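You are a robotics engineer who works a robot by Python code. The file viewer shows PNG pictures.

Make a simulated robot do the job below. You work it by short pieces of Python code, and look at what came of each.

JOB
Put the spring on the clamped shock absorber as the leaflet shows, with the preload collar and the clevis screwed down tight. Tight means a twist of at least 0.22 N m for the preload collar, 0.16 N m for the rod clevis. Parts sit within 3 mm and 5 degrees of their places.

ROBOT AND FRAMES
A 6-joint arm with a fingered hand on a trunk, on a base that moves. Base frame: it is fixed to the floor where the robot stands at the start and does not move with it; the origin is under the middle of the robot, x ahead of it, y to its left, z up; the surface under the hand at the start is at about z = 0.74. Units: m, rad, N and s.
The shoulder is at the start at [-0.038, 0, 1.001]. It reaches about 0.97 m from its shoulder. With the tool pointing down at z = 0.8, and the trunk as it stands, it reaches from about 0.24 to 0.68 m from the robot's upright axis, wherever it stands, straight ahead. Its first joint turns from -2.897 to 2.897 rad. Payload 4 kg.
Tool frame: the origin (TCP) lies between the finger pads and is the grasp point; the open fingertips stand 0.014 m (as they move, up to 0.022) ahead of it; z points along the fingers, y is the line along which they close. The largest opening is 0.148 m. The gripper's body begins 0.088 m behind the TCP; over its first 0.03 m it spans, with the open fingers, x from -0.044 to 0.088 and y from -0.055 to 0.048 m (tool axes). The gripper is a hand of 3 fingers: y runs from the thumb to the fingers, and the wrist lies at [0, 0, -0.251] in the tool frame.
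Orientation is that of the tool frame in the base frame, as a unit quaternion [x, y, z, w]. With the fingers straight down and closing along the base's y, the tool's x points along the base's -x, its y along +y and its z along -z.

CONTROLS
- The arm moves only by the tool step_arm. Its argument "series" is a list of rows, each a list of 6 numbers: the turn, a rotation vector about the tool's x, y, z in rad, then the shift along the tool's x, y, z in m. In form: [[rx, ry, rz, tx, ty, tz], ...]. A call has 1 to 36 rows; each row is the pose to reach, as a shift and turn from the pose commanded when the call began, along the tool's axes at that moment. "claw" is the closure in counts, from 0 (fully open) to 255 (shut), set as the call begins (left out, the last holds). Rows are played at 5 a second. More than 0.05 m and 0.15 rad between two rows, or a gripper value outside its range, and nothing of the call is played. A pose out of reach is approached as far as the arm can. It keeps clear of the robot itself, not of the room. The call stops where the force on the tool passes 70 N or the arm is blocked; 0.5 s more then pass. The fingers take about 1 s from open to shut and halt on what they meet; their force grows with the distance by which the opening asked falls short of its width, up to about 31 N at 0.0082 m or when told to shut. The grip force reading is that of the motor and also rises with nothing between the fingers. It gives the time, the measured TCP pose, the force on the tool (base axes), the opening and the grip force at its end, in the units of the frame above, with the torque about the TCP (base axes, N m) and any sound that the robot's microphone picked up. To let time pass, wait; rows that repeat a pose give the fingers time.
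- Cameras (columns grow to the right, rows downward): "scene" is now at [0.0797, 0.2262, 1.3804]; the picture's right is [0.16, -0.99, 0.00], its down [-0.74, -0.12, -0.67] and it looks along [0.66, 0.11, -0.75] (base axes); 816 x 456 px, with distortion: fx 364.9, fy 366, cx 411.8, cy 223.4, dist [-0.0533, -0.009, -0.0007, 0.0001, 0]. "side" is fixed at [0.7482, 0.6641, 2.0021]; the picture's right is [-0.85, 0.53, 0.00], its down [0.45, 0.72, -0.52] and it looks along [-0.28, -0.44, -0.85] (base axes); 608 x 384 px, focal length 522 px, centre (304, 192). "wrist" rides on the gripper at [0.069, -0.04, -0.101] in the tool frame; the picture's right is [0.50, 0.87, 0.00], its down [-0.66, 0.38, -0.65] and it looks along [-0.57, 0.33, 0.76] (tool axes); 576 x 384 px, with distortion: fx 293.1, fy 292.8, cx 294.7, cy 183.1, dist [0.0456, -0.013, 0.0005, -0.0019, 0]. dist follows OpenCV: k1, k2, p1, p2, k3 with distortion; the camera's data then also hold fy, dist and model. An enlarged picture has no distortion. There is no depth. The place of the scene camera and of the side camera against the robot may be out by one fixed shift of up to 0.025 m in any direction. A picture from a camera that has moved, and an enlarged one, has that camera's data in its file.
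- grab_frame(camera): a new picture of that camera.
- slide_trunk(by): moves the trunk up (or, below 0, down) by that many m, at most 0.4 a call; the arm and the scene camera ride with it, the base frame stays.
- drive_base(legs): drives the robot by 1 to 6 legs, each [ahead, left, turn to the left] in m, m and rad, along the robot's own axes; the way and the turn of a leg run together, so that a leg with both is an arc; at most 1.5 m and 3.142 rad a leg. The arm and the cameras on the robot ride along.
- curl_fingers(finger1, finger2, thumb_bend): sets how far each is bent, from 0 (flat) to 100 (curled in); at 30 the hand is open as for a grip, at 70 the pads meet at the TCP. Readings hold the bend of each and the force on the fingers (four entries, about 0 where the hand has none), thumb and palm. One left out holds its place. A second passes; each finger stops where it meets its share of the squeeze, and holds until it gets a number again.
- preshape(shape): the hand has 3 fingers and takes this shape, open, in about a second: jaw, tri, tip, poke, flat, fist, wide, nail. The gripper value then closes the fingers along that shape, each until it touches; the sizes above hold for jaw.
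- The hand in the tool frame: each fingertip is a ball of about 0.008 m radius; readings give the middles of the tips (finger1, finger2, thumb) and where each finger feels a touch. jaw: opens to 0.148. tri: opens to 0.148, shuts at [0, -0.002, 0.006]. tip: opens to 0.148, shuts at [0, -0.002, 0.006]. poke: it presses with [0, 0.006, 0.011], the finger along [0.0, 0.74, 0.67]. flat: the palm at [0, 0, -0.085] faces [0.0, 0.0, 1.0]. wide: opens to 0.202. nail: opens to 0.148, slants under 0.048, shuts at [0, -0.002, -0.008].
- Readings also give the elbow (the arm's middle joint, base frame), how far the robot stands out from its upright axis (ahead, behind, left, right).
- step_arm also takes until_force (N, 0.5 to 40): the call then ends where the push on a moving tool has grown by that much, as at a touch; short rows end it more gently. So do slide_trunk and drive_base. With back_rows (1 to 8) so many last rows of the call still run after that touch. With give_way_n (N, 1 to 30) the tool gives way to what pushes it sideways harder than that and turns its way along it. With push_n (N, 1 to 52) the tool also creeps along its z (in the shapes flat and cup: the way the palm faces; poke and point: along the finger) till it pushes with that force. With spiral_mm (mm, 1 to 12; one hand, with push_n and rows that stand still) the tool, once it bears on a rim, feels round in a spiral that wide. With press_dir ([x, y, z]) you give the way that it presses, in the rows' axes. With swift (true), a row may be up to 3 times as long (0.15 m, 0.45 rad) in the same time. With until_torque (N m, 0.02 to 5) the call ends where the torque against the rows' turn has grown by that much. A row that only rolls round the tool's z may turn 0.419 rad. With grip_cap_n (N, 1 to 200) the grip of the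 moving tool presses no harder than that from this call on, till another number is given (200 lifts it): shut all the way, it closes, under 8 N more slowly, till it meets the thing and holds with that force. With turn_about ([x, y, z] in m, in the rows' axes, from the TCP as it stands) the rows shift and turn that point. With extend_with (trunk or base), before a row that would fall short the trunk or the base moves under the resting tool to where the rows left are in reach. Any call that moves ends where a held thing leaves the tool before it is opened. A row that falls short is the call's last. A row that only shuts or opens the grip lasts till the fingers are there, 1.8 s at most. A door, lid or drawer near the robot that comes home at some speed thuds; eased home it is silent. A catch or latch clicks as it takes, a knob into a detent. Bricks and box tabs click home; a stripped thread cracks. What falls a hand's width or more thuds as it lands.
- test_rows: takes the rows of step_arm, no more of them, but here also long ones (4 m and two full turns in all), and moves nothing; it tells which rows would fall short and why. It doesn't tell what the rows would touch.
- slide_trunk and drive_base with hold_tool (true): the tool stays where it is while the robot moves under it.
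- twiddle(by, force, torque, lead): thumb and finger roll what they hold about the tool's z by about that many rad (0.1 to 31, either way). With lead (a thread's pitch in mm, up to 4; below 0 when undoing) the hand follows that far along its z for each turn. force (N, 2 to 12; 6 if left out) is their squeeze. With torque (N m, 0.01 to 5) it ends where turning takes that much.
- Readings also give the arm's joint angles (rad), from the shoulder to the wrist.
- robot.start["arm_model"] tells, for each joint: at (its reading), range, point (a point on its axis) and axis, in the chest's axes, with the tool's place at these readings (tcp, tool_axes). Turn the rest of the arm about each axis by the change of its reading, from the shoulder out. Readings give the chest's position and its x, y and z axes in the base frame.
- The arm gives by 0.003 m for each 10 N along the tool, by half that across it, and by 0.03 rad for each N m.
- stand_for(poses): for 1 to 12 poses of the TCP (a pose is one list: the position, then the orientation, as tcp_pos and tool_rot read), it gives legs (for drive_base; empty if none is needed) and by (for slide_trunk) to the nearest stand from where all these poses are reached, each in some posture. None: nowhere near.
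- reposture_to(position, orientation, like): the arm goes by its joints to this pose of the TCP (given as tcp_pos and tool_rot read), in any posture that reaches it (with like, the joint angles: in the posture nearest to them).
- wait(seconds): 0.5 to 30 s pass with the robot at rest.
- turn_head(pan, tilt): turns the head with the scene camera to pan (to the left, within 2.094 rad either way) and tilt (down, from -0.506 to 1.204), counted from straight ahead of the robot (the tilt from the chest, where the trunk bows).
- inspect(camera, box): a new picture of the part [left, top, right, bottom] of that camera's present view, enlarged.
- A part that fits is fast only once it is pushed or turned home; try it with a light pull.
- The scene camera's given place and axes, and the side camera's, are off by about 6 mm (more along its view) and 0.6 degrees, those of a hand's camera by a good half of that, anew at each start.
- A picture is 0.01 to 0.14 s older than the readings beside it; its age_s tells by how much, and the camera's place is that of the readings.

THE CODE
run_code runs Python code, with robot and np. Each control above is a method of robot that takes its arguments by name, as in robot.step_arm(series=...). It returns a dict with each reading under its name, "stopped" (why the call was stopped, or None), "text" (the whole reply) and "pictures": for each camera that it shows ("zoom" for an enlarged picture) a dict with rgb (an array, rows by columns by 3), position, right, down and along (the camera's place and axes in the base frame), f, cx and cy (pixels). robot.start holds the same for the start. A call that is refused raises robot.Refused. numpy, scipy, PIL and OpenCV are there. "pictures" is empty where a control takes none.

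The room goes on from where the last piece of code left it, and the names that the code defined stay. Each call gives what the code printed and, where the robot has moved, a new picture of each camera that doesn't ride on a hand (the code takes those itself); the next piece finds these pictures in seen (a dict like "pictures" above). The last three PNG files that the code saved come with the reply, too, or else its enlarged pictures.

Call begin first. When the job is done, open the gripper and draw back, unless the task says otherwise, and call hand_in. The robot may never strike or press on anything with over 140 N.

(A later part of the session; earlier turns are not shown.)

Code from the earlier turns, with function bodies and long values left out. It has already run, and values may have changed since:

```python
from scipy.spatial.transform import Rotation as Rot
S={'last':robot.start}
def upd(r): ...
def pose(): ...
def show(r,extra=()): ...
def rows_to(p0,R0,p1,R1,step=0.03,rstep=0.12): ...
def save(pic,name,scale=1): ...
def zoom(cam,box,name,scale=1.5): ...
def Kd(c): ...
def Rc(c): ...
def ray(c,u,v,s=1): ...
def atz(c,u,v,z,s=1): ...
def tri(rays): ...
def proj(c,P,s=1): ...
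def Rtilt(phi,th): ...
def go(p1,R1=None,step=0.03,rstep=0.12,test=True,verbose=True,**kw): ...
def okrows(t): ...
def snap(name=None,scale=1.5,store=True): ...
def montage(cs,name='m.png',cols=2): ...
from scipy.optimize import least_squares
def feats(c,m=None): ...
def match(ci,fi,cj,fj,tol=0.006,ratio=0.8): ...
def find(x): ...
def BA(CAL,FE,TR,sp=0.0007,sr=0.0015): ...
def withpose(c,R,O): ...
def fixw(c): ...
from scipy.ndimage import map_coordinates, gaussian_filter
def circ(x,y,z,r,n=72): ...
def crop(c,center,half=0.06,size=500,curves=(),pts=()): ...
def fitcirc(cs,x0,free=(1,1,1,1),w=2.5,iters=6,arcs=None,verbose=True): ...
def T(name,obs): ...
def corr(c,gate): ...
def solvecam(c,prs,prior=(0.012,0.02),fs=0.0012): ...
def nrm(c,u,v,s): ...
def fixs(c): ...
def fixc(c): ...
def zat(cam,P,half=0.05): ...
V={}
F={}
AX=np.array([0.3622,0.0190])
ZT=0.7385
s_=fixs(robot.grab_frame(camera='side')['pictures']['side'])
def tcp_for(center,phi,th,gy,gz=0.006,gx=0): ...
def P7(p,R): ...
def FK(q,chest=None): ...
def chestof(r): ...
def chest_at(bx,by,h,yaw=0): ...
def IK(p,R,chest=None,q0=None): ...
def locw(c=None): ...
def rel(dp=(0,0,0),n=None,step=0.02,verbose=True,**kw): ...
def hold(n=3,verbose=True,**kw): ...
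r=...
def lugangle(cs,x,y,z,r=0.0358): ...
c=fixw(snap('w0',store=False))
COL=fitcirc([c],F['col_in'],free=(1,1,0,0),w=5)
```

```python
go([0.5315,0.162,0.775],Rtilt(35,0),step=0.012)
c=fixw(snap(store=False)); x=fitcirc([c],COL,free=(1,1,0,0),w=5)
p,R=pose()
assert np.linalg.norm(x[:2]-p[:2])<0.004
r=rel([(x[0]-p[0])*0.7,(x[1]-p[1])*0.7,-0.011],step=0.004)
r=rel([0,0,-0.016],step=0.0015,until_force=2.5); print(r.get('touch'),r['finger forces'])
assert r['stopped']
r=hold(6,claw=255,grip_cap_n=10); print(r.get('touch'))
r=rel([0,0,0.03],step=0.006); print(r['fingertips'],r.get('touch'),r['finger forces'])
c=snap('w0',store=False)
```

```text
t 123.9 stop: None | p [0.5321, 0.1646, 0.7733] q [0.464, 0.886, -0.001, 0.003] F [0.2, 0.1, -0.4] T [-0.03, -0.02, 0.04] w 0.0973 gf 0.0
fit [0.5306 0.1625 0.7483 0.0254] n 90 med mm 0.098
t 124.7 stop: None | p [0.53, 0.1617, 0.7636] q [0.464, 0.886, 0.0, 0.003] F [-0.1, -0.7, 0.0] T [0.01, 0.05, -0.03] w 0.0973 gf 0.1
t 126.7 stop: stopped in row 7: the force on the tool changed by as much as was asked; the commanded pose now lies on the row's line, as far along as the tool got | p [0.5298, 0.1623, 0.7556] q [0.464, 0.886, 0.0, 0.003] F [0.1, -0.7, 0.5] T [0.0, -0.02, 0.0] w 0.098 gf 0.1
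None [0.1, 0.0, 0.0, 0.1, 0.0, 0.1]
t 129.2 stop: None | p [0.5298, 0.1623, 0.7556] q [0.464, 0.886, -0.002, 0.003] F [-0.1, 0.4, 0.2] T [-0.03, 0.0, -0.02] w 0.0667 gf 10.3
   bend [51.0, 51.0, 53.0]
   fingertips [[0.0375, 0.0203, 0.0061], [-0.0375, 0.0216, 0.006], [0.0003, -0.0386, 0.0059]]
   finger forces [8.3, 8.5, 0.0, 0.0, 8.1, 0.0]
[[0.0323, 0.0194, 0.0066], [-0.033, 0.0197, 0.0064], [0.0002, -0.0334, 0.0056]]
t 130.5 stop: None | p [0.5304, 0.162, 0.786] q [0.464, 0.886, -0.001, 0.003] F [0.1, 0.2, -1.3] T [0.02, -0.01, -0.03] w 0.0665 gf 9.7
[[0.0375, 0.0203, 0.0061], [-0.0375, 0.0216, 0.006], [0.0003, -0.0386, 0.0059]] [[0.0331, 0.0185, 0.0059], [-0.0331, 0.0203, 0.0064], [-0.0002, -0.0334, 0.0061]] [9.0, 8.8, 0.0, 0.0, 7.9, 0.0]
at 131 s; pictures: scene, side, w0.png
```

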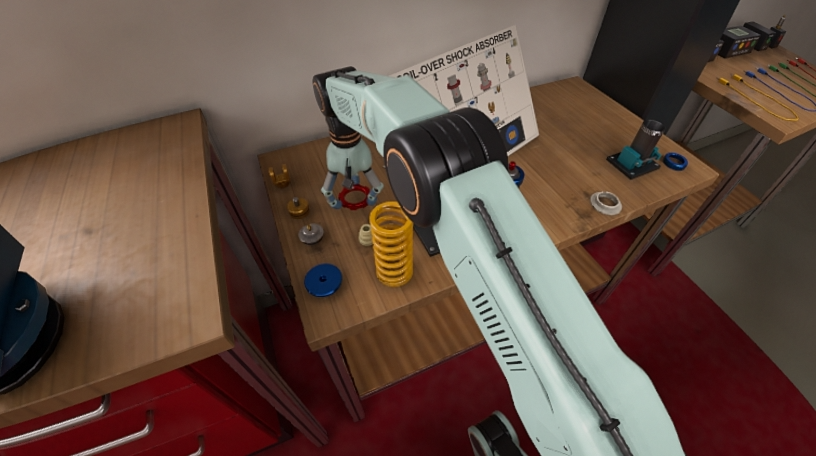

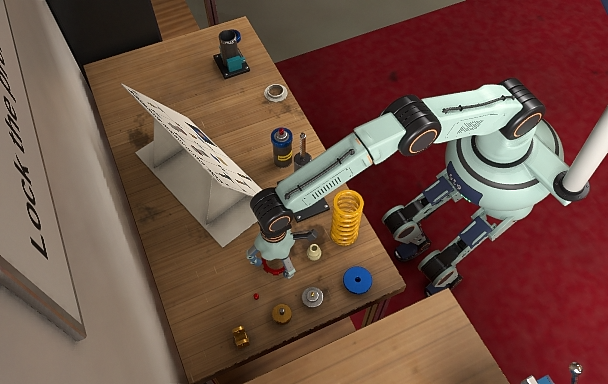

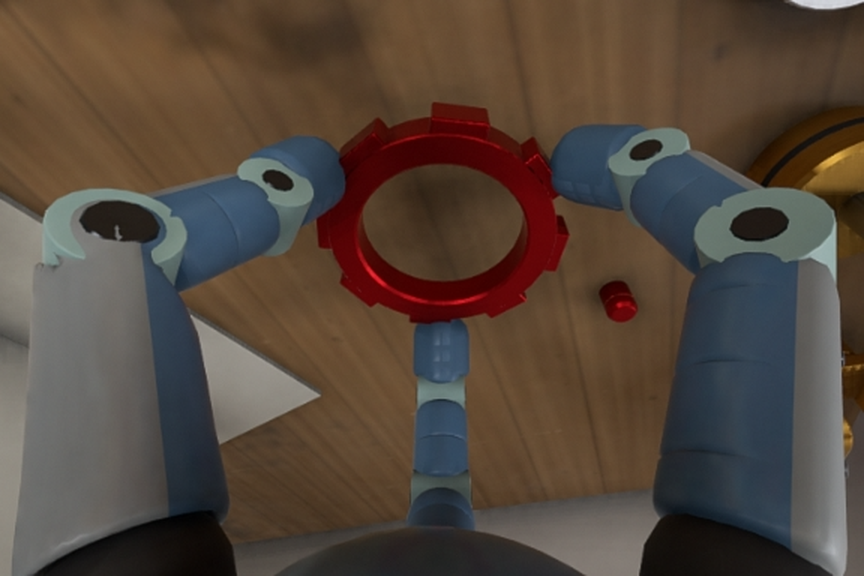

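```python
go([0.52,0.17,0.95],Rtilt(35,0),step=0.025)
go([0.42,0.16,1.08],Rtilt(35,0),step=0.03)
go([0.25,-0.08,1.08],Rtilt(10,0),step=0.03)
go([0.2445,-0.245,0.96],Rtilt(-7,0),step=0.03)
go([0.2445,-0.245,0.80],Rtilt(-7,0),step=0.025)
go([0.2445,-0.245,0.767],Rtilt(-7,0),step=0.008)
r=rel([0,0,-0.018],step=0.0015,until_force=2.5)
assert r['stopped']
r=hold(5,claw=85)
rel([0,0,0.05],step=0.012)
c=fixw(snap('w0',store=False))
COL=fitcirc([c],[0.2445,-0.245,0.7483,0.0254],free=(1,1,0,0),w=6); print(lugangle([c],*COL[:2],0.7487))
```

```text
t 132.4 stop: None | p [0.5192, 0.1675, 0.9512] q [0.464, 0.886, 0.001, 0.0] F [0.0, 1.0, -0.7] T [0.02, -0.02, -0.03] w 0.0665 gf 10.0
t 134.0 stop: None | p [0.4206, 0.1597, 1.0763] q [0.461, 0.887, 0.002, -0.001] F [-0.4, 0.1, -1.2] T [-0.03, -0.02, 0.02] w 0.0663 gf 10.1
t 136.5 stop: None | p [0.2525, -0.0785, 1.0853] q [0.641, 0.768, 0.002, -0.001] F [0.0, 0.6, -0.5] T [0.01, 0.02, -0.01] w 0.0662 gf 10.2
t 138.5 stop: None | p [0.2429, -0.2465, 0.9562] q [0.749, 0.662, -0.004, 0.001] F [0.4, 0.0, -1.0] T [0.03, -0.05, 0.01] w 0.0662 gf 10.3
t 140.4 stop: None | p [0.2441, -0.2442, 0.8031] q [0.749, 0.662, -0.001, -0.001] F [-0.8, -0.2, -0.4] T [0.02, -0.03, -0.02] w 0.0662 gf 9.8
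t 142.0 stop: None | p [0.2446, -0.2449, 0.7662] q [0.749, 0.662, 0.002, 0.002] F [0.2, -0.2, -0.4] T [0.01, -0.01, 0.02] w 0.0662 gf 10.0
t 144.4 stop: stopped in row 10: the force on the tool changed by as much as was asked; the commanded pose now lies on the row's line, as far along as the tool got | p [0.2444, -0.2465, 0.7554] q [0.749, 0.662, 0.002, 0.002] F [0.5, -0.5, 0.0] T [-0.01, -0.01, 0.02] w 0.0662 gf 10.4
t 146.3 stop: None | p [0.2445, -0.2465, 0.7553] q [0.749, 0.662, 0.002, 0.002] F [-0.4, -0.6, -0.2] T [0.03, -0.01, -0.03] w 0.0997 gf 0.2
   bend [43.0, 43.0, 43.0]
   fingertips [[0.0499, 0.0291, 0.0066], [-0.0499, 0.0294, 0.0054], [0.0, -0.0569, 0.0058]]
   finger forces [0.0, 0.1, 0.0, 0.0, 0.0, 0.1]
t 147.8 stop: None | p [0.2454, -0.2467, 0.8063] q [0.749, 0.662, 0.002, 0.002] F [0.2, 0.1, 0.6] T [0.0, 0.0, 0.0] w 0.0997 gf 0.0
fit [ 0.2473 -0.2471  0.7483  0.0254] n 88 med mm 0.062
(np.float64(15.58842711032949), np.float64(42.4548654425432))
at 148 s; pictures: scene, side, w0.png
```

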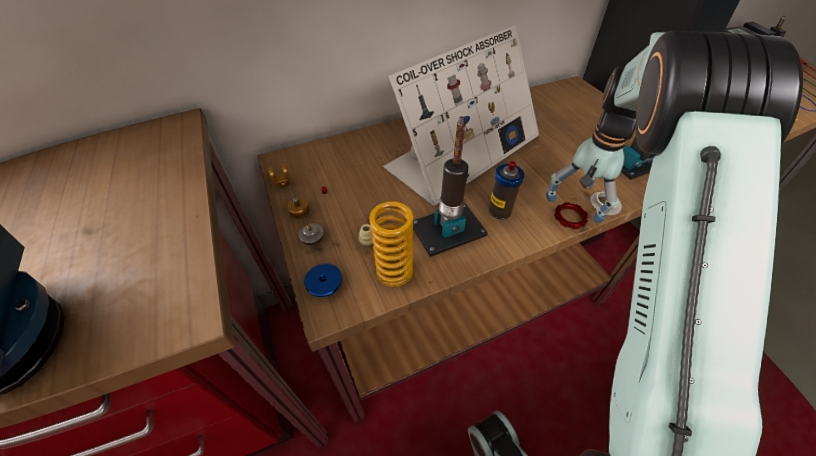

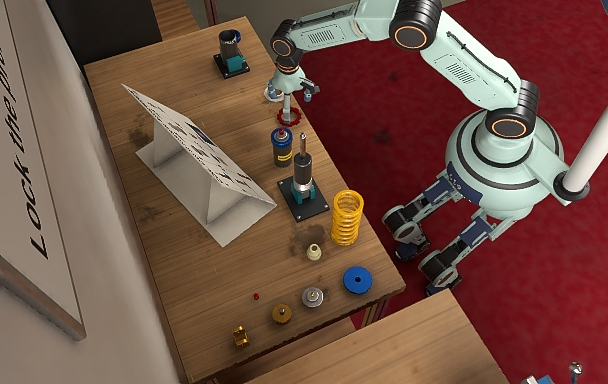

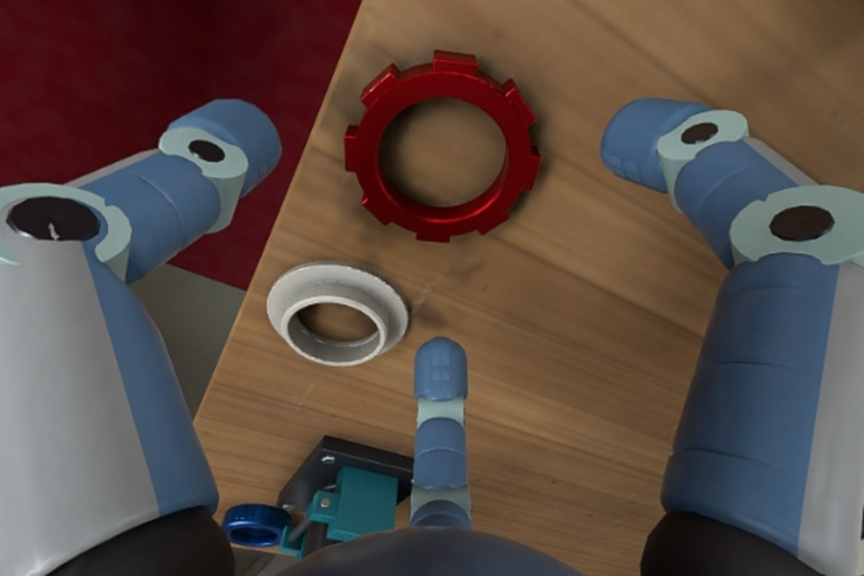

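```python
GY=0.0231; TH=40
go([0.235,-0.25,0.86],Rtilt(-7,0),step=0.02)
r=upd(robot.curl_fingers(finger1=43,finger2=43,thumb_bend=35)); print(r['fingertips'])
go(*tcp_for([0.2465,-0.247,0.86],-7,TH,GY),rstep=0.07); print(S['last']['joint angles'])
go(*tcp_for([0.2465,-0.247,0.82],-7,TH,GY),step=0.01)
def tipsw(r=None):
    r=r or S['last']; return np.array(r['tcp_pos'])+Rot.from_quat(r['tool_rot']).apply(np.array(r['fingertips']))
print(tipsw())
c=fixw(snap('w0',store=False))
save(zat('scene',[0.22,-0.25,0.82],0.15),'a.png',1.3)
```

```text
t 148.9 stop: None | p [0.2353, -0.2499, 0.8588] q [0.749, 0.663, 0.0, -0.001] F [0.3, 0.0, -0.1] T [0.01, 0.01, 0.05] w 0.0997 gf 0.1
[[0.0499, 0.0291, 0.0066], [-0.0499, 0.0294, 0.0054], [-0.0001, -0.069, 0.0059]]
t 152.6 stop: None | p [0.2259, -0.2434, 0.8479] q [0.704, 0.622, 0.229, 0.256] F [-0.2, -1.0, 0.6] T [0.01, 0.01, -0.02] w 0.1003 gf 0.0
[1.127, 0.433, 0.0, 1.901, 1.332, 0.766, -2.002]
t 153.8 stop: None | p [0.2248, -0.2441, 0.8098] q [0.703, 0.624, 0.225, 0.257] F [0.1, -1.1, 1.0] T [0.01, 0.04, 0.02] w 0.1003 gf 0.2
[[ 0.2572 -0.1977  0.8232]
 [ 0.2446 -0.2967  0.8248]
 [ 0.1715 -0.2374  0.7573]]
at 154 s; pictures: scene, side, w0.png, a.png
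```

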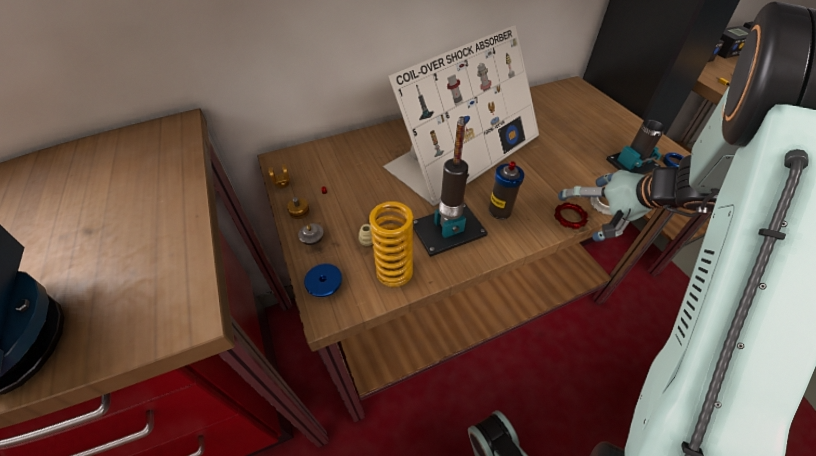

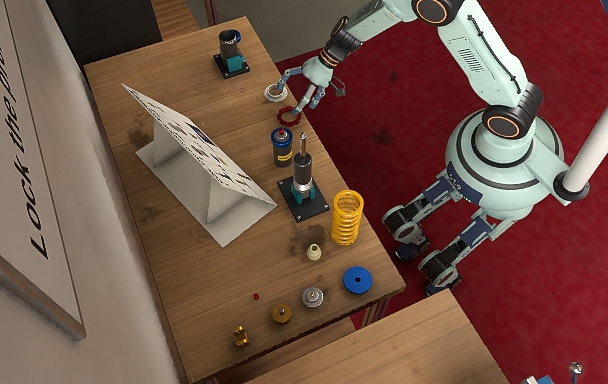

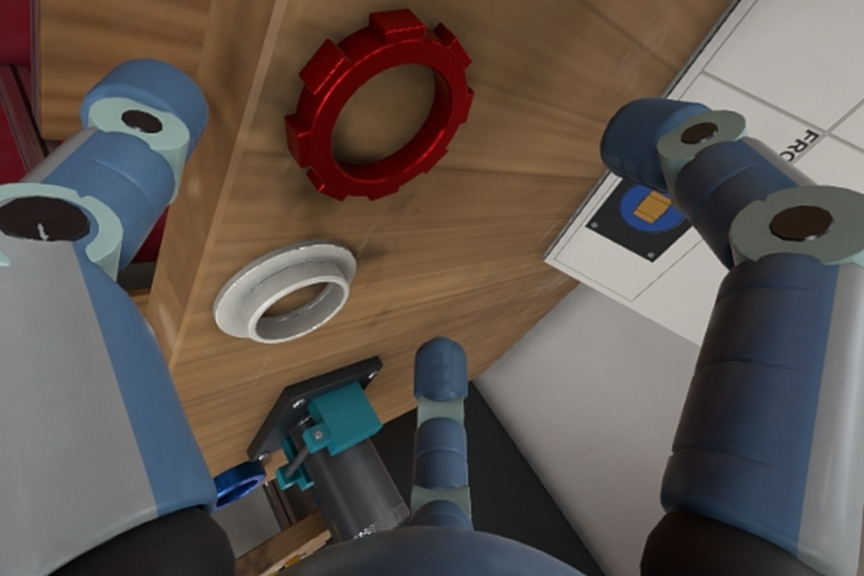

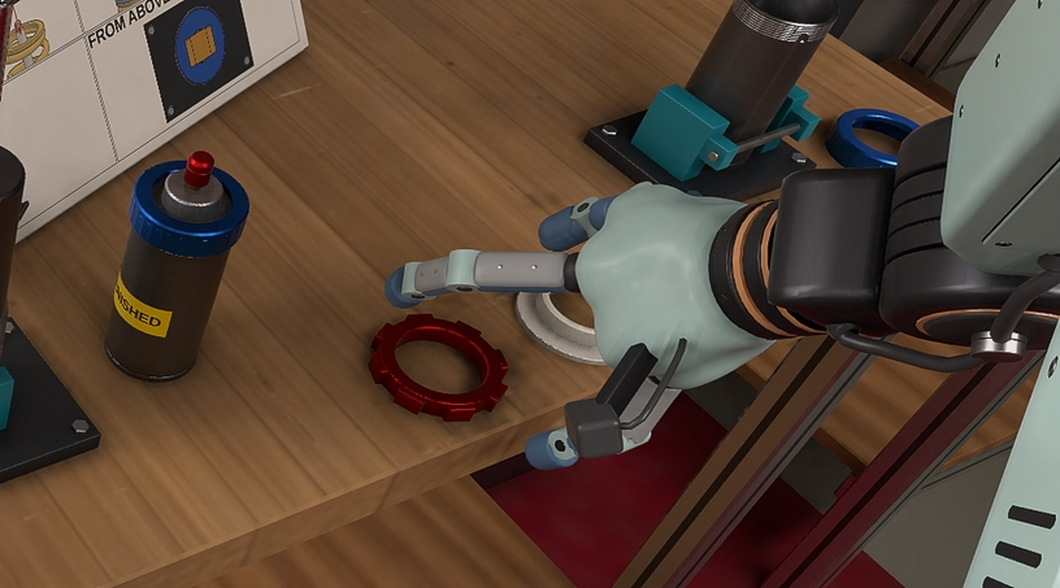

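```python
go(*tcp_for([0.2465,-0.247,0.762],-7,TH,GY),step=0.008,until_force=4)
c=fixw(snap(store=False)); x=fitcirc([c],COL,free=(1,1,0,0),w=6); print(lugangle([c],*x[:2],0.7487))
p,R=pose(); print('grip centre',p+R.apply([0,GY,0.006])); print(tipsw())
r=rel([0,0,-0.024],step=0.0015,until_force=2.5); print(r.get('touch'),r['finger forces']); print(tipsw())
c=fixw(snap('w0',store=False)); x=fitcirc([c],x,free=(1,1,0,0),w=4)
p,R=pose(); print('grip centre',p+R.apply([0,GY,0.006]))
```

```text
t 156.6 stop: None | p [0.2247, -0.2455, 0.7534] q [0.703, 0.624, 0.225, 0.257] F [0.1, 0.4, 0.4] T [0.01, 0.01, 0.01] w 0.1003 gf 0.1
fit [ 0.2498 -0.2476  0.7483  0.0254] n 90 med mm 0.15
(np.float64(29.488835166367863), np.float64(3.922659021298186))
grip centre [ 0.2461 -0.248   0.7636]
[[ 0.2571 -0.1991  0.7668]
 [ 0.2445 -0.2981  0.7684]
 [ 0.1714 -0.2388  0.7009]]
t 160.1 stop: stopped in row 15: the force on the tool changed by as much as was asked; the commanded pose now lies on the row's line, as far along as the tool got | p [0.2244, -0.2451, 0.7348] q [0.704, 0.623, 0.225, 0.257] F [0.3, -0.2, 2.9] T [0.1, -0.07, 0.01] w 0.1006 gf 1.1
[[0.056, 0.0254, 0.0141], None, None] [2.3, 0.0, 0.1, 0.0, 0.2, 0.1]
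[[ 0.2558 -0.1958  0.7492]
 [ 0.2441 -0.2978  0.7497]
 [ 0.1711 -0.2382  0.6823]]
fit [ 0.2497 -0.2489  0.7483  0.0254] n 86 med mm 0.397
grip centre [ 0.2458 -0.2477  0.745 ]
at 160 s; pictures: scene, side, w0.png
```

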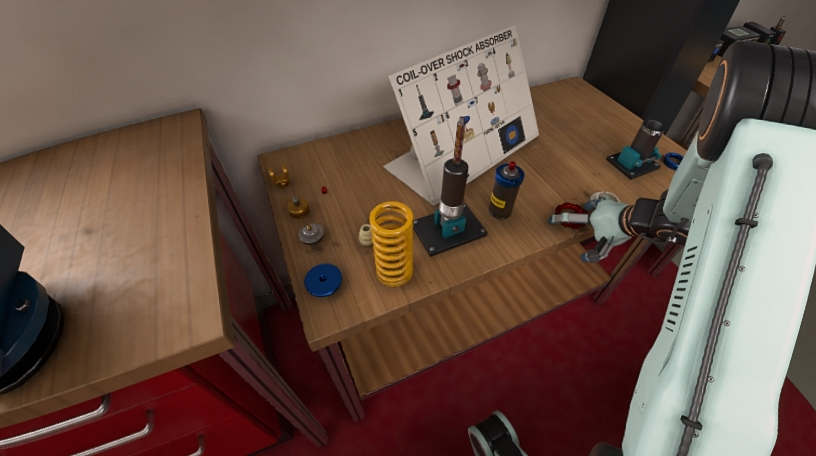

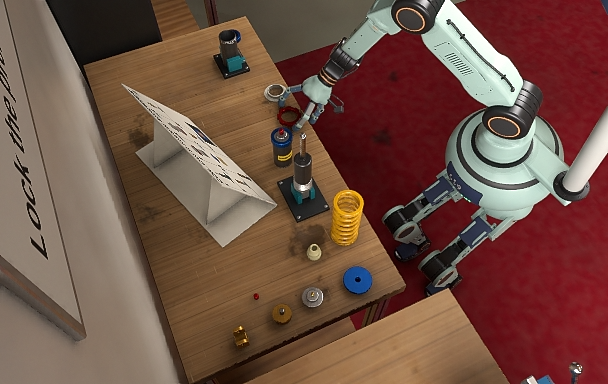

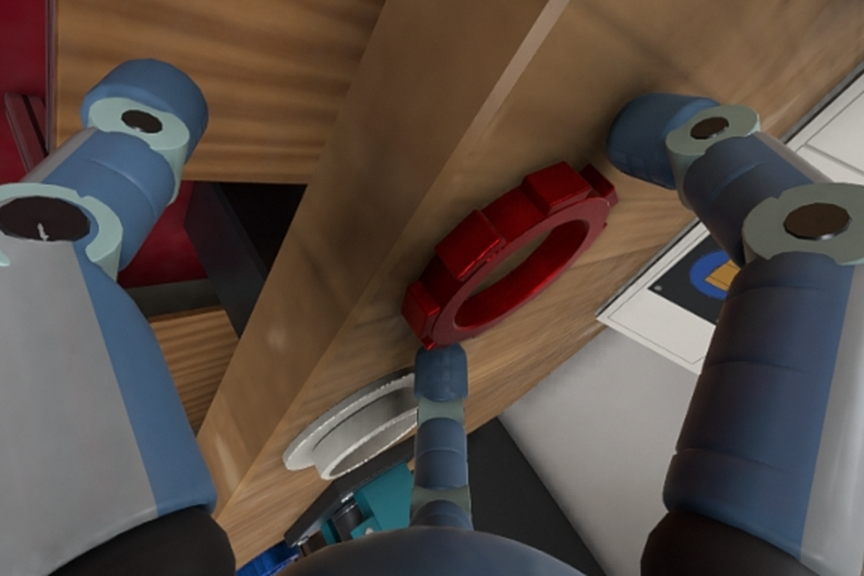

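```python
rel([0.001,0.0005,0.0037])
r=upd(robot.curl_fingers(finger1=56,finger2=56)); show(r,['bend','fingertips','finger forces','touch']); print(tipsw())
c=snap('w0',store=False)
```

```text
t 160.8 stop: None | p [0.2252, -0.2463, 0.7377] q [0.705, 0.623, 0.224, 0.256] F [0.6, -0.8, -0.1] T [-0.01, -0.03, -0.04] w 0.0998 gf 0.0
t 162.0 stop: None | p [0.2251, -0.2448, 0.7396] q [0.703, 0.622, 0.226, 0.259] F [1.8, -0.9, 3.9] T [-0.02, -0.09, 0.01] w 0.0936 gf 4.7
   bend [49.0, 49.0, 36.0]
   fingertips [[0.0413, 0.0232, 0.0061], [-0.0398, 0.0233, 0.0061], [0.0004, -0.0776, 0.0057]]
   finger forces [4.7, 3.8, 0.0, 0.0, 0.1, 0.0]
   touch [[0.0393, 0.022, 0.0109], [-0.0382, 0.0214, 0.0096], None]
[[ 0.2517 -0.2064  0.7497]
 [ 0.2418 -0.2869  0.7502]
 [ 0.17   -0.2378  0.6851]]
at 162 s; pictures: scene, side, w0.png
```

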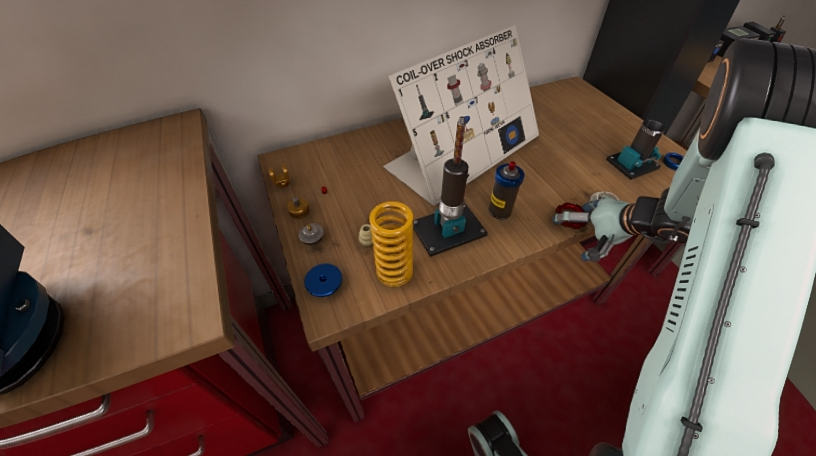

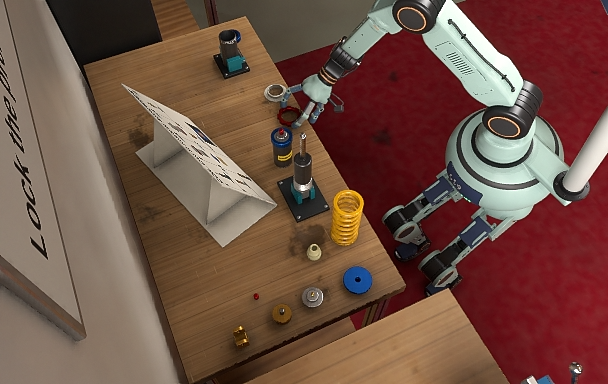

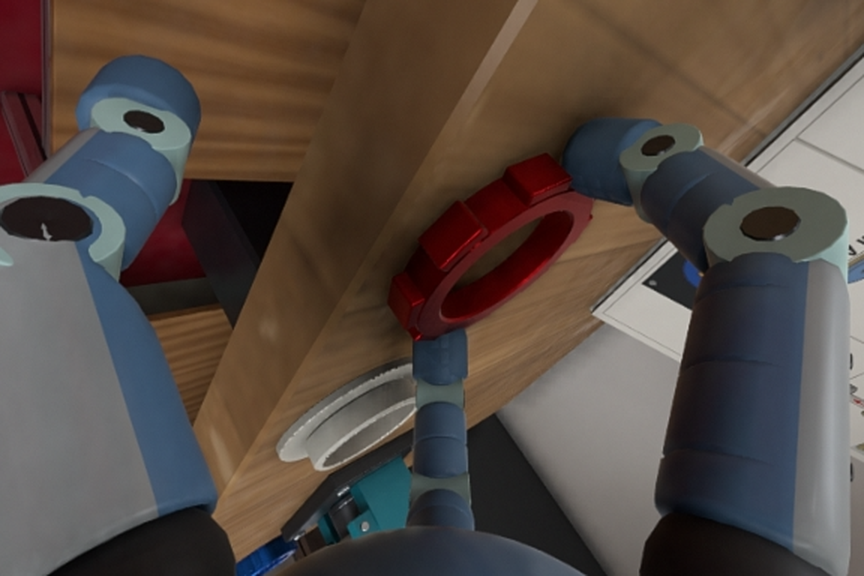

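```python
r=rel([0,0,0.0008],n=2,grip_cap_n=20); print(r['shape'],r['finger forces'],r['fingertips'],r.get('touch'))
r=upd(robot.curl_fingers(finger1=58,finger2=58)); show(r,['bend','fingertips','finger forces','touch']); print(tipsw())
r=rel([0,0,0.012],step=0.002); print(r['shape'],r['finger forces'],r['fingertips'],r.get('touch'))
c=fixw(snap('w0',store=False))
```

```text
t 162.5 stop: None | p [0.2253, -0.2449, 0.7397] q [0.703, 0.622, 0.227, 0.257] F [0.7, -0.3, 3.4] T [0.04, -0.08, 0.0] w 0.0924 gf 4.5
fingers [5.0, 4.1, 0.0, 0.0, 0.0, 0.1] [[0.0413, 0.0232, 0.0061], [-0.0396, 0.0215, 0.0063], [0.0001, -0.0759, 0.0058]] [[0.0389, 0.0219, 0.0105], [-0.038, 0.0212, 0.0089], None]
t 163.4 stop: None | p [0.2259, -0.2442, 0.7388] q [0.704, 0.622, 0.226, 0.258] F [0.9, -0.6, 5.0] T [-0.02, -0.16, 0.01] w 0.0914 gf 6.2
   bend [49.0, 50.0, 36.0]
   fingertips [[0.0403, 0.0216, 0.007], [-0.04, 0.022, 0.0073], [0.0001, -0.0759, 0.0058]]
   finger forces [6.4, 6.3, 0.0, 0.0, 0.0, 0.0]
   touch [[0.0382, 0.0211, 0.0101], [-0.0373, 0.0203, 0.0098], None]
[[ 0.2518 -0.2068  0.7473]
 [ 0.2423 -0.2865  0.7475]
 [ 0.172  -0.2375  0.6855]]
t 165.0 stop: None | p [0.2247, -0.2436, 0.7507] q [0.704, 0.622, 0.225, 0.257] F [0.1, 0.0, -1.2] T [-0.01, -0.01, 0.0] w 0.0896 gf 5.1
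fingers [5.0, 5.1, 0.0, 0.0, 0.0, 0.1] [[0.0403, 0.0195, 0.0064], [-0.0401, 0.0202, 0.0075], [0.0001, -0.0759, 0.0058]] [[0.0349, 0.0208, 0.0067], [-0.0339, 0.0202, 0.0076], None]
at 165 s; pictures: scene, side, w0.png
```

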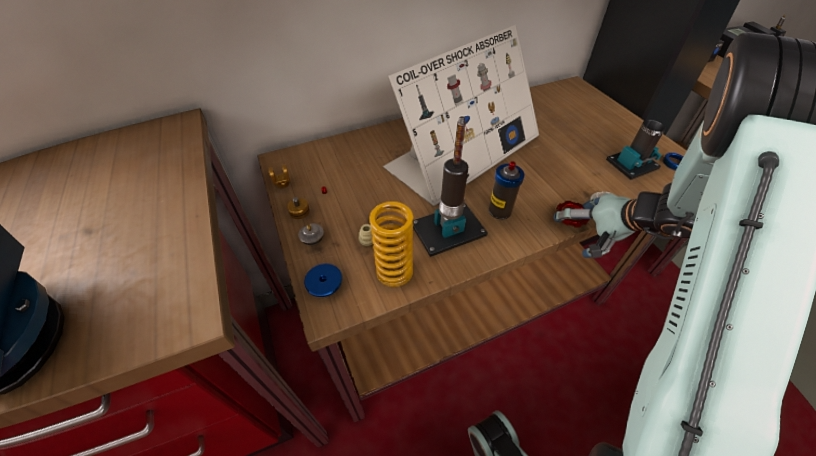

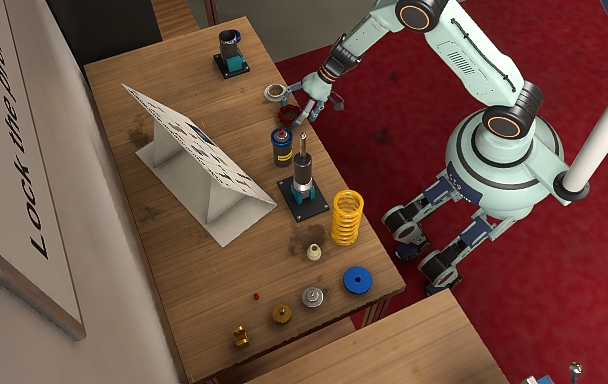

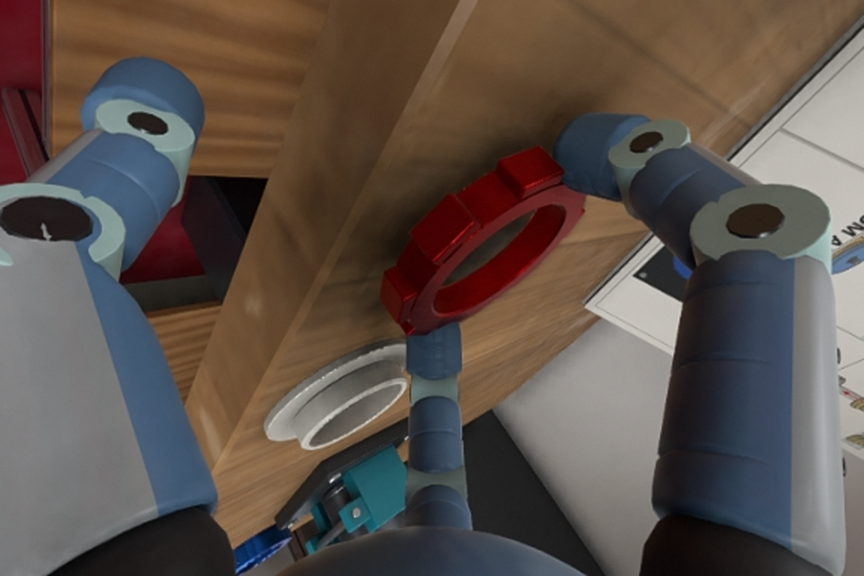

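```python
def ring(x,r,dz=0,n=90):
    a=np.linspace(0,2*np.pi,n,endpoint=False)
    return np.array(x[:3])+Rot.from_rotvec([x[3],x[4],0]).apply(np.c_[r*np.cos(a),r*np.sin(a),np.full(n,dz)])
def fitring(cs,x0,circles,wmm=2.0,iters=7,free=(1,1,1,1,1),verbose=True):
    x=np.array(x0,float);free=np.array(free,bool)
    for it in range(iters):
        obs=[]
        for c in cs:
            im=np.asarray(c['rgb']).astype(float); sc_=np.linalg.norm(np.array(c['position'])-x[:3])/c['f']
            for r_,dz,arc in circles:
                C=ring(x,r_,dz);uv=proj(c,C);t=np.roll(uv,-1,0)-np.roll(uv,1,0);nn=np.c_[t[:,1],-t[:,0]];nn/=np.linalg.norm(nn,axis=1)[:,None]
                ww=max(1.2,wmm*1e-3/sc_*(1 if it<3 else 0.5))
                ss=np.arange(-ww-0.7,ww+0.71,0.1);Q=uv[:,None,:]+nn[:,None,:]*ss[None,:,None]
                pr=np.stack([map_coordinates(im[:,:,k],[Q[...,1],Q[...,0]],order=1,mode='nearest') for k in range(3)],-1)
                g=np.linalg.norm(pr[:,14:]-pr[:,:-14],axis=2);sm=ss[7:-7]
                k=g.argmax(1);ok=(k>0)&(k<len(sm)-1)&(g.max(1)>5)&(uv[:,0]>3)&(uv[:,1]>3)&(uv[:,0]<im.shape[1]-3)&(uv[:,1]<im.shape[0]-3)
                if arc is not None:
                    d=np.array(c['position'])[:2]-x[:2];d/=np.linalg.norm(d);q=(C[:,:2]-C[:,:2].mean(0))@d/r_
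                    ok&=(q>=arc[0])&(q<=arc[1])
                obs.append((c,r_,dz,ok,uv+nn*sm[k][:,None],nn,sc_))
        def res(y):
            z=x.copy();z[free]=y
            return np.concatenate([(((proj(c,ring(z,r_,dz))-q)*nn).sum(1)*s_*1000)[ok] for c,r_,dz,ok,q,nn,s_ in obs])
        s=least_squares(res,x[free],loss='cauchy',f_scale=0.25,x_scale=np.array([1e-3]*3+[.02]*2)[free]);x[free]=s.x
    if verbose: print('ring',x[:3],'tilt deg',np.degrees(x[3:]).round(1),'n',len(s.fun),'med mm',np.median(np.abs(s.fun)).round(3))
    return x
def campose_tool():
    Rt=Rot.from_rotvec([-0.6457,-0.3727,1.0012]); return np.array([0.0685,-0.0402,-0.0995]),Rt
r=rel([0,0,0.085],step=0.012); print(r['finger forces'],r['fingertips'],r.get('touch'))
p,R=pose(); g=p+R.apply([0,0.020,0.007]); print(g)
cw=fixw(snap(store=False)); ca=zat('scene',g,0.06); cb=zat('side',g,0.06)
COLC=[(0.0254,0,None)]
x=fitring([cw],[*g,0,0],COLC,wmm=3)
montage([crop(k,x[:3],0.06,450,[ring(x,0.0254,0,30),ring(x,0.034,0,30)]) for k in (cw,ca,cb)],cols=3)
```

```text
t 167.1 stop: None | p [0.2261, -0.2446, 0.8339] q [0.704, 0.622, 0.225, 0.257] F [0.3, -0.6, -1.4] T [0.01, 0.0, 0.04] w 0.0896 gf 5.0
[5.2, 5.1, 0.0, 0.0, 0.0, 0.0] [[0.0403, 0.0195, 0.0064], [-0.0401, 0.0202, 0.0075], [0.0001, -0.0759, 0.0058]] [[0.0348, 0.0209, 0.007], [-0.0342, 0.0193, 0.0071], None]
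[ 0.2458 -0.247   0.8414]
ring [ 0.2429 -0.2467  0.8437] tilt deg [0.6 1.1] n 86 med mm 0.085
at 167 s; pictures: scene, side, m.png
```

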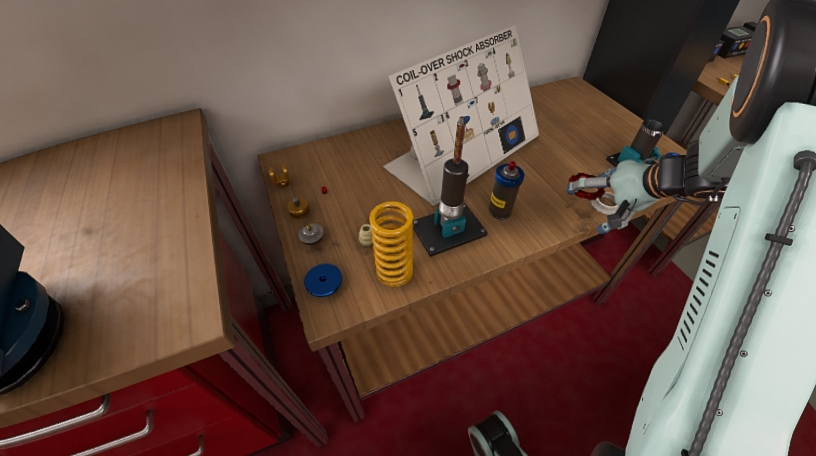

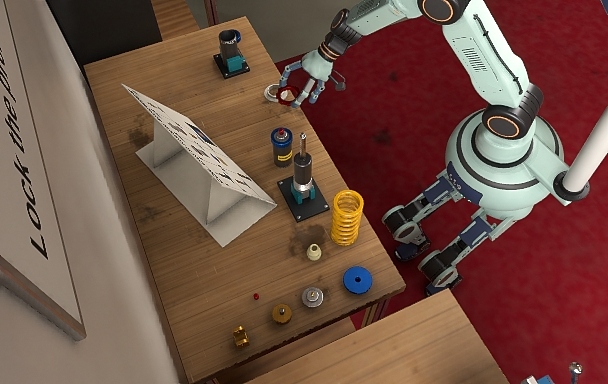

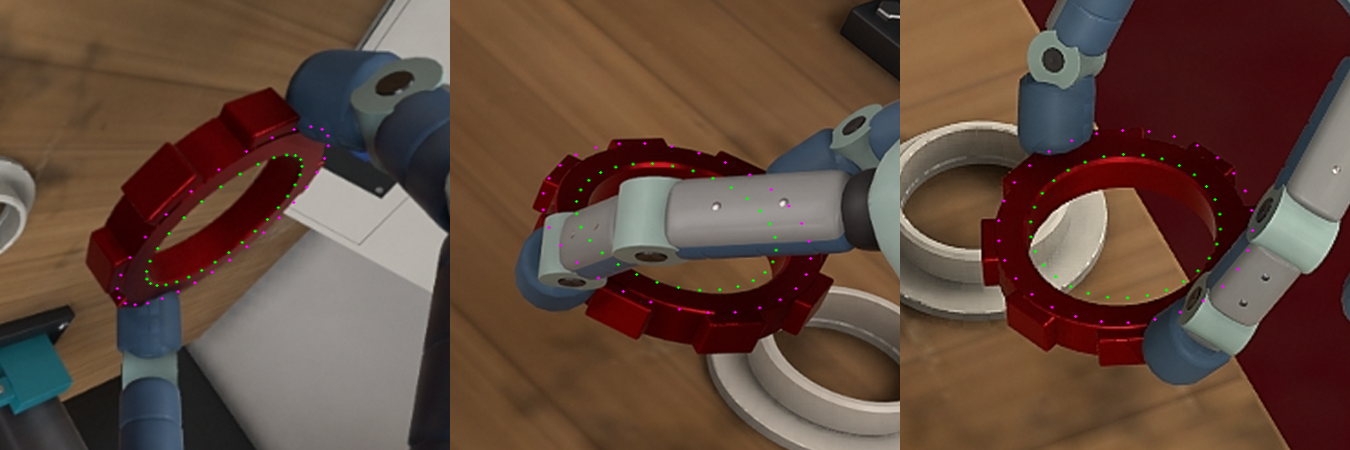

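```python
GY,GZ=0.0202,0.007
def gc(r=None,gy=None,gz=None):
    r=r or S['last']; return np.array(r['tcp_pos'])+Rot.from_quat(r['tool_rot']).apply([0,GY if gy is None else gy,GZ if gz is None else gz])
upd(robot.turn_head(pan=-0.4,tilt=0.75))
go(*tcp_for([0.26,-0.23,1.0],0,TH,GY,GZ),step=0.02)
go(*tcp_for([0.30,-0.12,1.06],20,TH,GY,GZ),step=0.02,rstep=0.06)
go(*tcp_for([*AX,1.06],42,TH,GY,GZ),step=0.02,rstep=0.06); r=S['last']; print(r['joint angles'],r['finger forces'],r['fingertips'],gc())
go(*tcp_for([*AX,1.042],42,TH,GY,GZ),step=0.01); g=gc(); print(g)
cw=fixw(snap(store=False)); ca=zat('scene',g,0.06); cb=zat('side',g,0.06)
x=fitring([cw,ca,cb],[*(g+[0,0,0.002]),0,0],COLC,wmm=3)
montage([crop(k,x[:3],0.06,450,[ring(x,0.0254,0,30),circ(*AX,1.021,0.005,12)]) for k in (cw,ca,cb)],cols=3)
```

```text
t 170.2 stop: None | p [0.2396, -0.2303, 0.9939] q [0.667, 0.664, 0.24, 0.239] F [0.1, -0.6, -0.4] T [-0.02, 0.03, 0.0] w 0.0896 gf 5.2
t 171.9 stop: None | p [0.2814, -0.1268, 1.0538] q [0.536, 0.771, 0.28, 0.198] F [0.0, 0.1, -1.2] T [-0.04, -0.02, -0.01] w 0.0896 gf 5.1
t 173.9 stop: None | p [0.3473, 0.0066, 1.0532] q [0.384, 0.856, 0.316, 0.139] F [-0.2, -0.7, -0.2] T [-0.01, 0.01, 0.0] w 0.0896 gf 5.4
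[0.759, 0.145, 0.0, 1.593, 0.885, 1.304, -1.74] [5.0, 5.1, 0.0, 0.1, 0.1, 0.1] [[0.0403, 0.0195, 0.0064], [-0.0401, 0.0202, 0.0075], [0.0001, -0.0759, 0.0058]] [0.3622 0.0198 1.061 ]
t 174.7 stop: None | p [0.3473, 0.0035, 1.0327] q [0.381, 0.859, 0.312, 0.137] F [0.2, 0.1, -0.1] T [-0.03, -0.01, 0.0] w 0.0896 gf 5.3
[0.3621 0.0169 1.0403]
ring [0.3623 0.0177 1.0418] tilt deg [ 0.8 -1.9] n 229 med mm 0.426
at 175 s; pictures: scene, side, m.png
```

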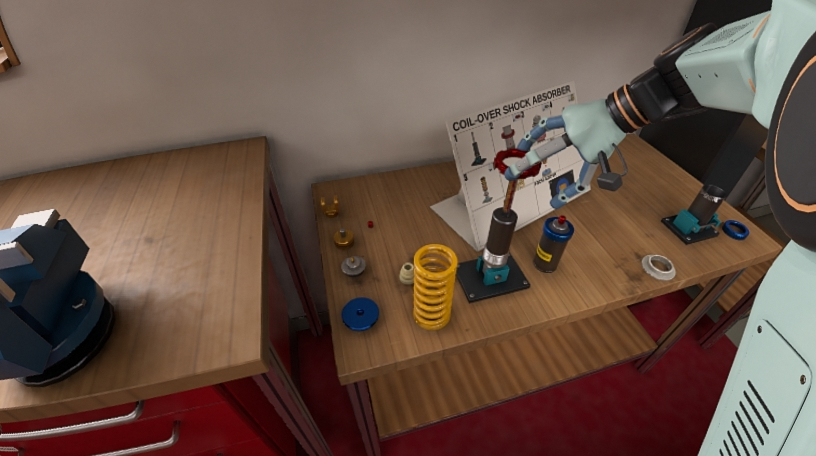

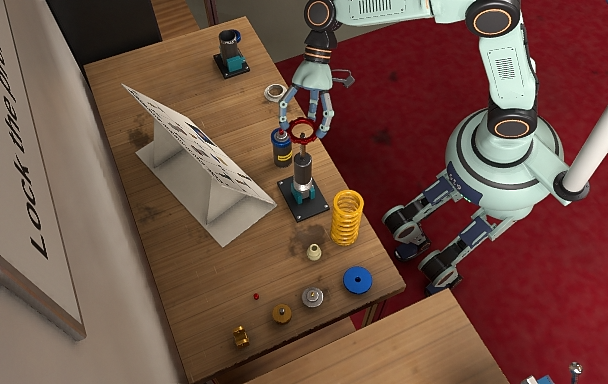

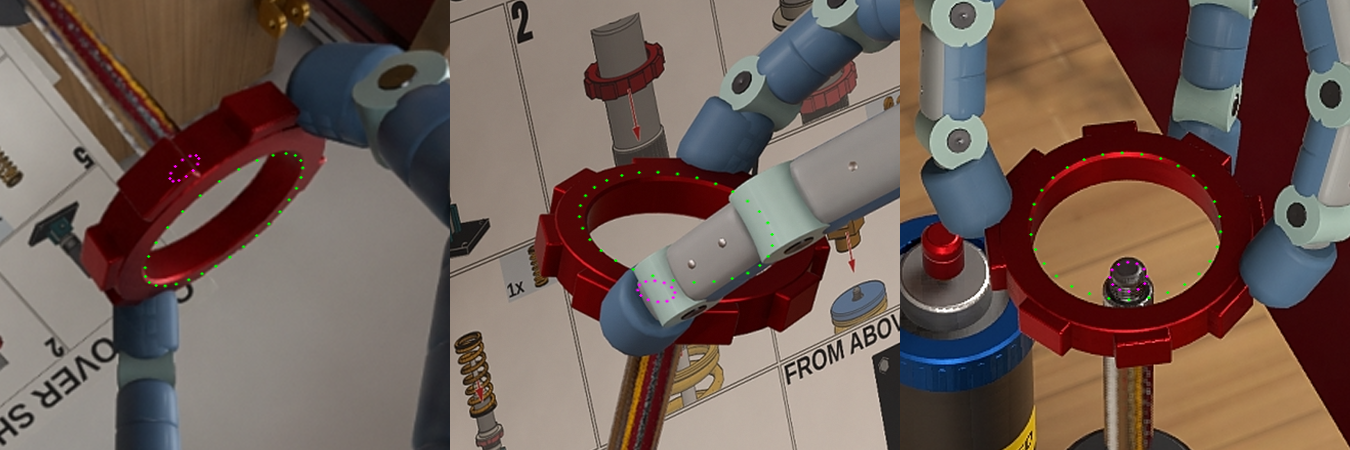

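```python
CMD={'p':pose()[0],'R':pose()[1]}
def blend(p,R,k=0.35):
    pm,Rm=pose(); CMD['p']=np.array(p)+k*(pm-np.array(p)); CMD['R']=R*Rot.from_rotvec(k*(R.inv()*Rm).as_rotvec())
def resync(): CMD['p'],CMD['R']=pose()
def path(poses,test=True,verbose=True,k=0.35,**kw):
    p0,R0=CMD['p'],CMD['R']; pm,Rm=pose()
    if np.linalg.norm(pm-p0)>0.008 or (R0.inv()*Rm).magnitude()>0.05: print('resync',pm-p0); resync(); p0,R0=pm,Rm
    rows=[list(map(float,np.r_[(R0.inv()*R).as_rotvec(),R0.inv().apply(np.array(p)-p0)])) for p,R in poses]
    if test:
        t=robot.test_rows(series=rows)
        if not okrows(t): print('TEST:',t['text']); raise RuntimeError('unreachable')
    r=upd(robot.step_arm(series=rows,**kw))
    if r['stopped'] or 'push_n' in kw or 'give_way_n' in kw: resync()
    else: blend(*poses[-1],k=k)
    if verbose: show(r)
    return r
def mv(p1,R1=None,step=0.03,rstep=0.12,**kw):
    p0,R0=CMD['p'],CMD['R']; pm,Rm=pose()
    if np.linalg.norm(pm-p0)>0.008 or (R0.inv()*Rm).magnitude()>0.05: resync(); p0,R0=pm,Rm
    if R1 is None: R1=R0
    p1=np.array(p1,float); rv=(R0.inv()*R1).as_rotvec()
    n=max(1,int(np.ceil(max(np.linalg.norm(p1-p0)/step,np.linalg.norm(rv)/rstep)))); assert n<=36,n
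    return path([(p0+(p1-p0)*i/n,R0*Rot.from_rotvec(rv*i/n)) for i in range(1,n+1)],**kw)
def mvrel(d,**kw): return mv(CMD['p']+np.array(d,float),**kw)
mv(*tcp_for([*AX,0.99],42,TH,GY,GZ),step=0.006,until_force=3); print(gc())
mv(*tcp_for([*AX,0.938],42,TH,GY,GZ),step=0.006,until_force=3); g=gc(); print(g,S['last']['finger forces'])
cw=fixw(snap(store=False)); ca=zat('scene',g,0.06); cb=zat('side',g,0.06)
x=fitring([cb],[*(g+[0,0,0.002]),0,0],COLC,wmm=2,free=(1,1,0,0,0))
montage([crop(k,x[:3],0.06,450,[ring(x,0.0254,0,30),circ(*AX,0.922,0.022,24)]) for k in (cw,ca,cb)],cols=3)
```

```text
t 177.1 stop: None | p [0.3463, 0.005, 0.9821] q [0.383, 0.858, 0.312, 0.143] F [0.3, -0.2, -0.1] T [-0.04, 0.03, -0.01] w 0.0896 gf 5.5
[0.3612 0.0183 0.9898]
t 179.6 stop: None | p [0.3471, 0.0077, 0.9303] q [0.382, 0.858, 0.312, 0.142] F [0.4, -0.2, -0.6] T [0.02, 0.04, -0.02] w 0.0896 gf 4.9
[0.3619 0.0211 0.938 ] [5.1, 5.0, 0.0, 0.0, 0.1, 0.0]
ring [0.3626 0.0221 0.94  ] tilt deg [0. 0.] n 79 med mm 0.126
at 180 s; pictures: scene, side, m.png
```

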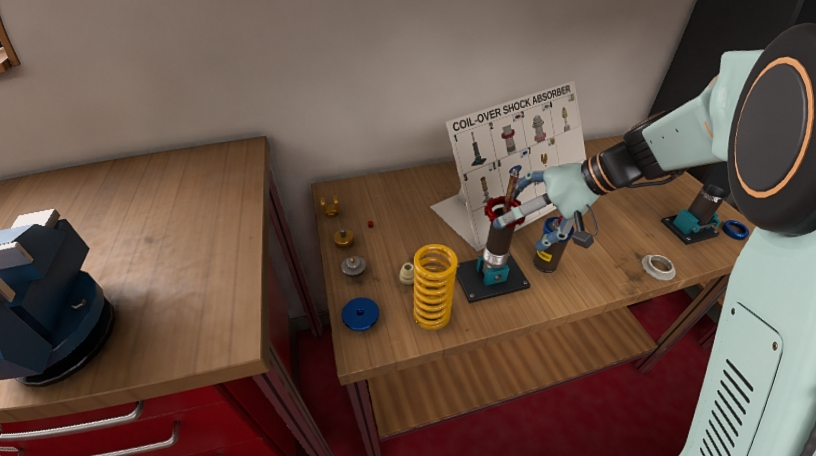

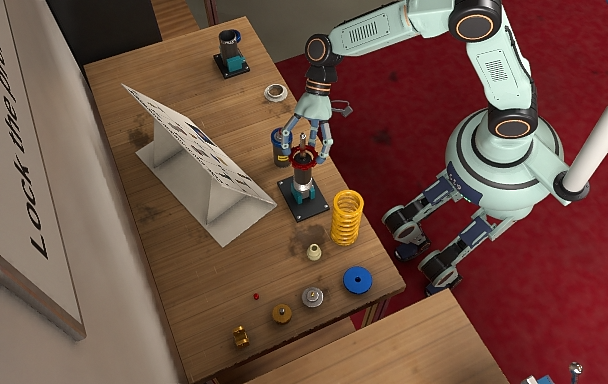

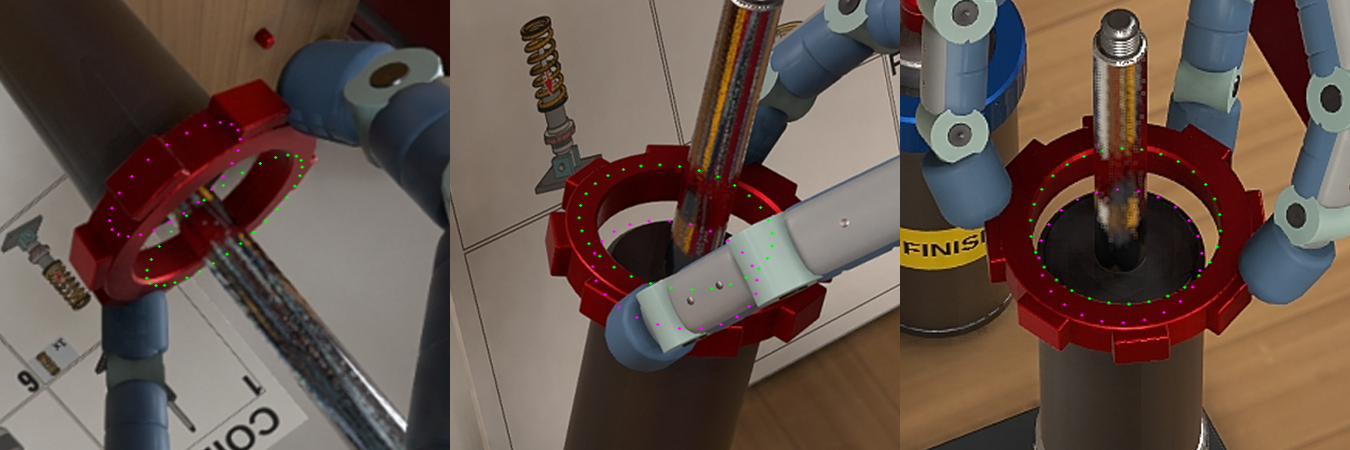

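```python
x=fitring([cw,ca,cb],[*(g+[0,0,0.002]),0,0],COLC,wmm=2.5)
d=np.r_[AX-(x[:2]+g[:2])/2,0]; print(d)
mvrel(d+[0,0,-0.003]); print(gc())
r=mvrel([0,0,-0.03],step=0.003,until_force=3); print(gc(),r['finger forces'])
if not r['stopped']:
    r=mvrel([0,0,-0.045],step=0.004,until_force=3); print(gc(),r['finger forces'])
g=gc()
cw=fixw(snap('w0',store=False)); ca=zat('scene',g,0.06); cb=zat('side',g,0.06)
x=fitring([cw,ca,cb],[*(g+[0,0,0.002]),0,0],[(0.0254,0,(0,1))],wmm=2)
montage([crop(k,x[:3],0.06,450,[ring(x,0.0254,0,30)]) for k in (cw,ca,cb)],cols=3)
```

```text
ring [0.3621 0.0209 0.9388] tilt deg [-3.6 -1.3] n 191 med mm 0.342
[ 0.0002 -0.002   0.    ]
t 180.2 stop: None | p [0.3474, 0.0046, 0.9264] q [0.382, 0.858, 0.312, 0.143] F [0.0, -0.2, -1.7] T [0.0, 0.02, 0.01] w 0.0896 gf 5.1
[0.3622 0.018  0.9341]
t 182.8 stop: None | p [0.3473, 0.0043, 0.898] q [0.383, 0.857, 0.312, 0.142] F [-0.1, -0.9, -0.9] T [-0.01, 0.0, 0.0] w 0.0896 gf 4.9
[0.3622 0.0176 0.9057] [5.0, 5.2, 0.1, 0.1, 0.0, 0.0]
t 185.7 stop: None | p [0.3481, 0.0046, 0.8519] q [0.381, 0.859, 0.312, 0.143] F [-0.1, -0.2, 0.0] T [-0.02, 0.01, -0.03] w 0.0896 gf 5.4
[0.3629 0.018  0.8596] [5.2, 5.1, 0.0, 0.0, 0.1, 0.0]
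ring [0.3632 0.0175 0.8595] tilt deg [-0.2 -0.6] n 97 med mm 0.156
at 186 s; pictures: scene, side, w0.png, m.png
```

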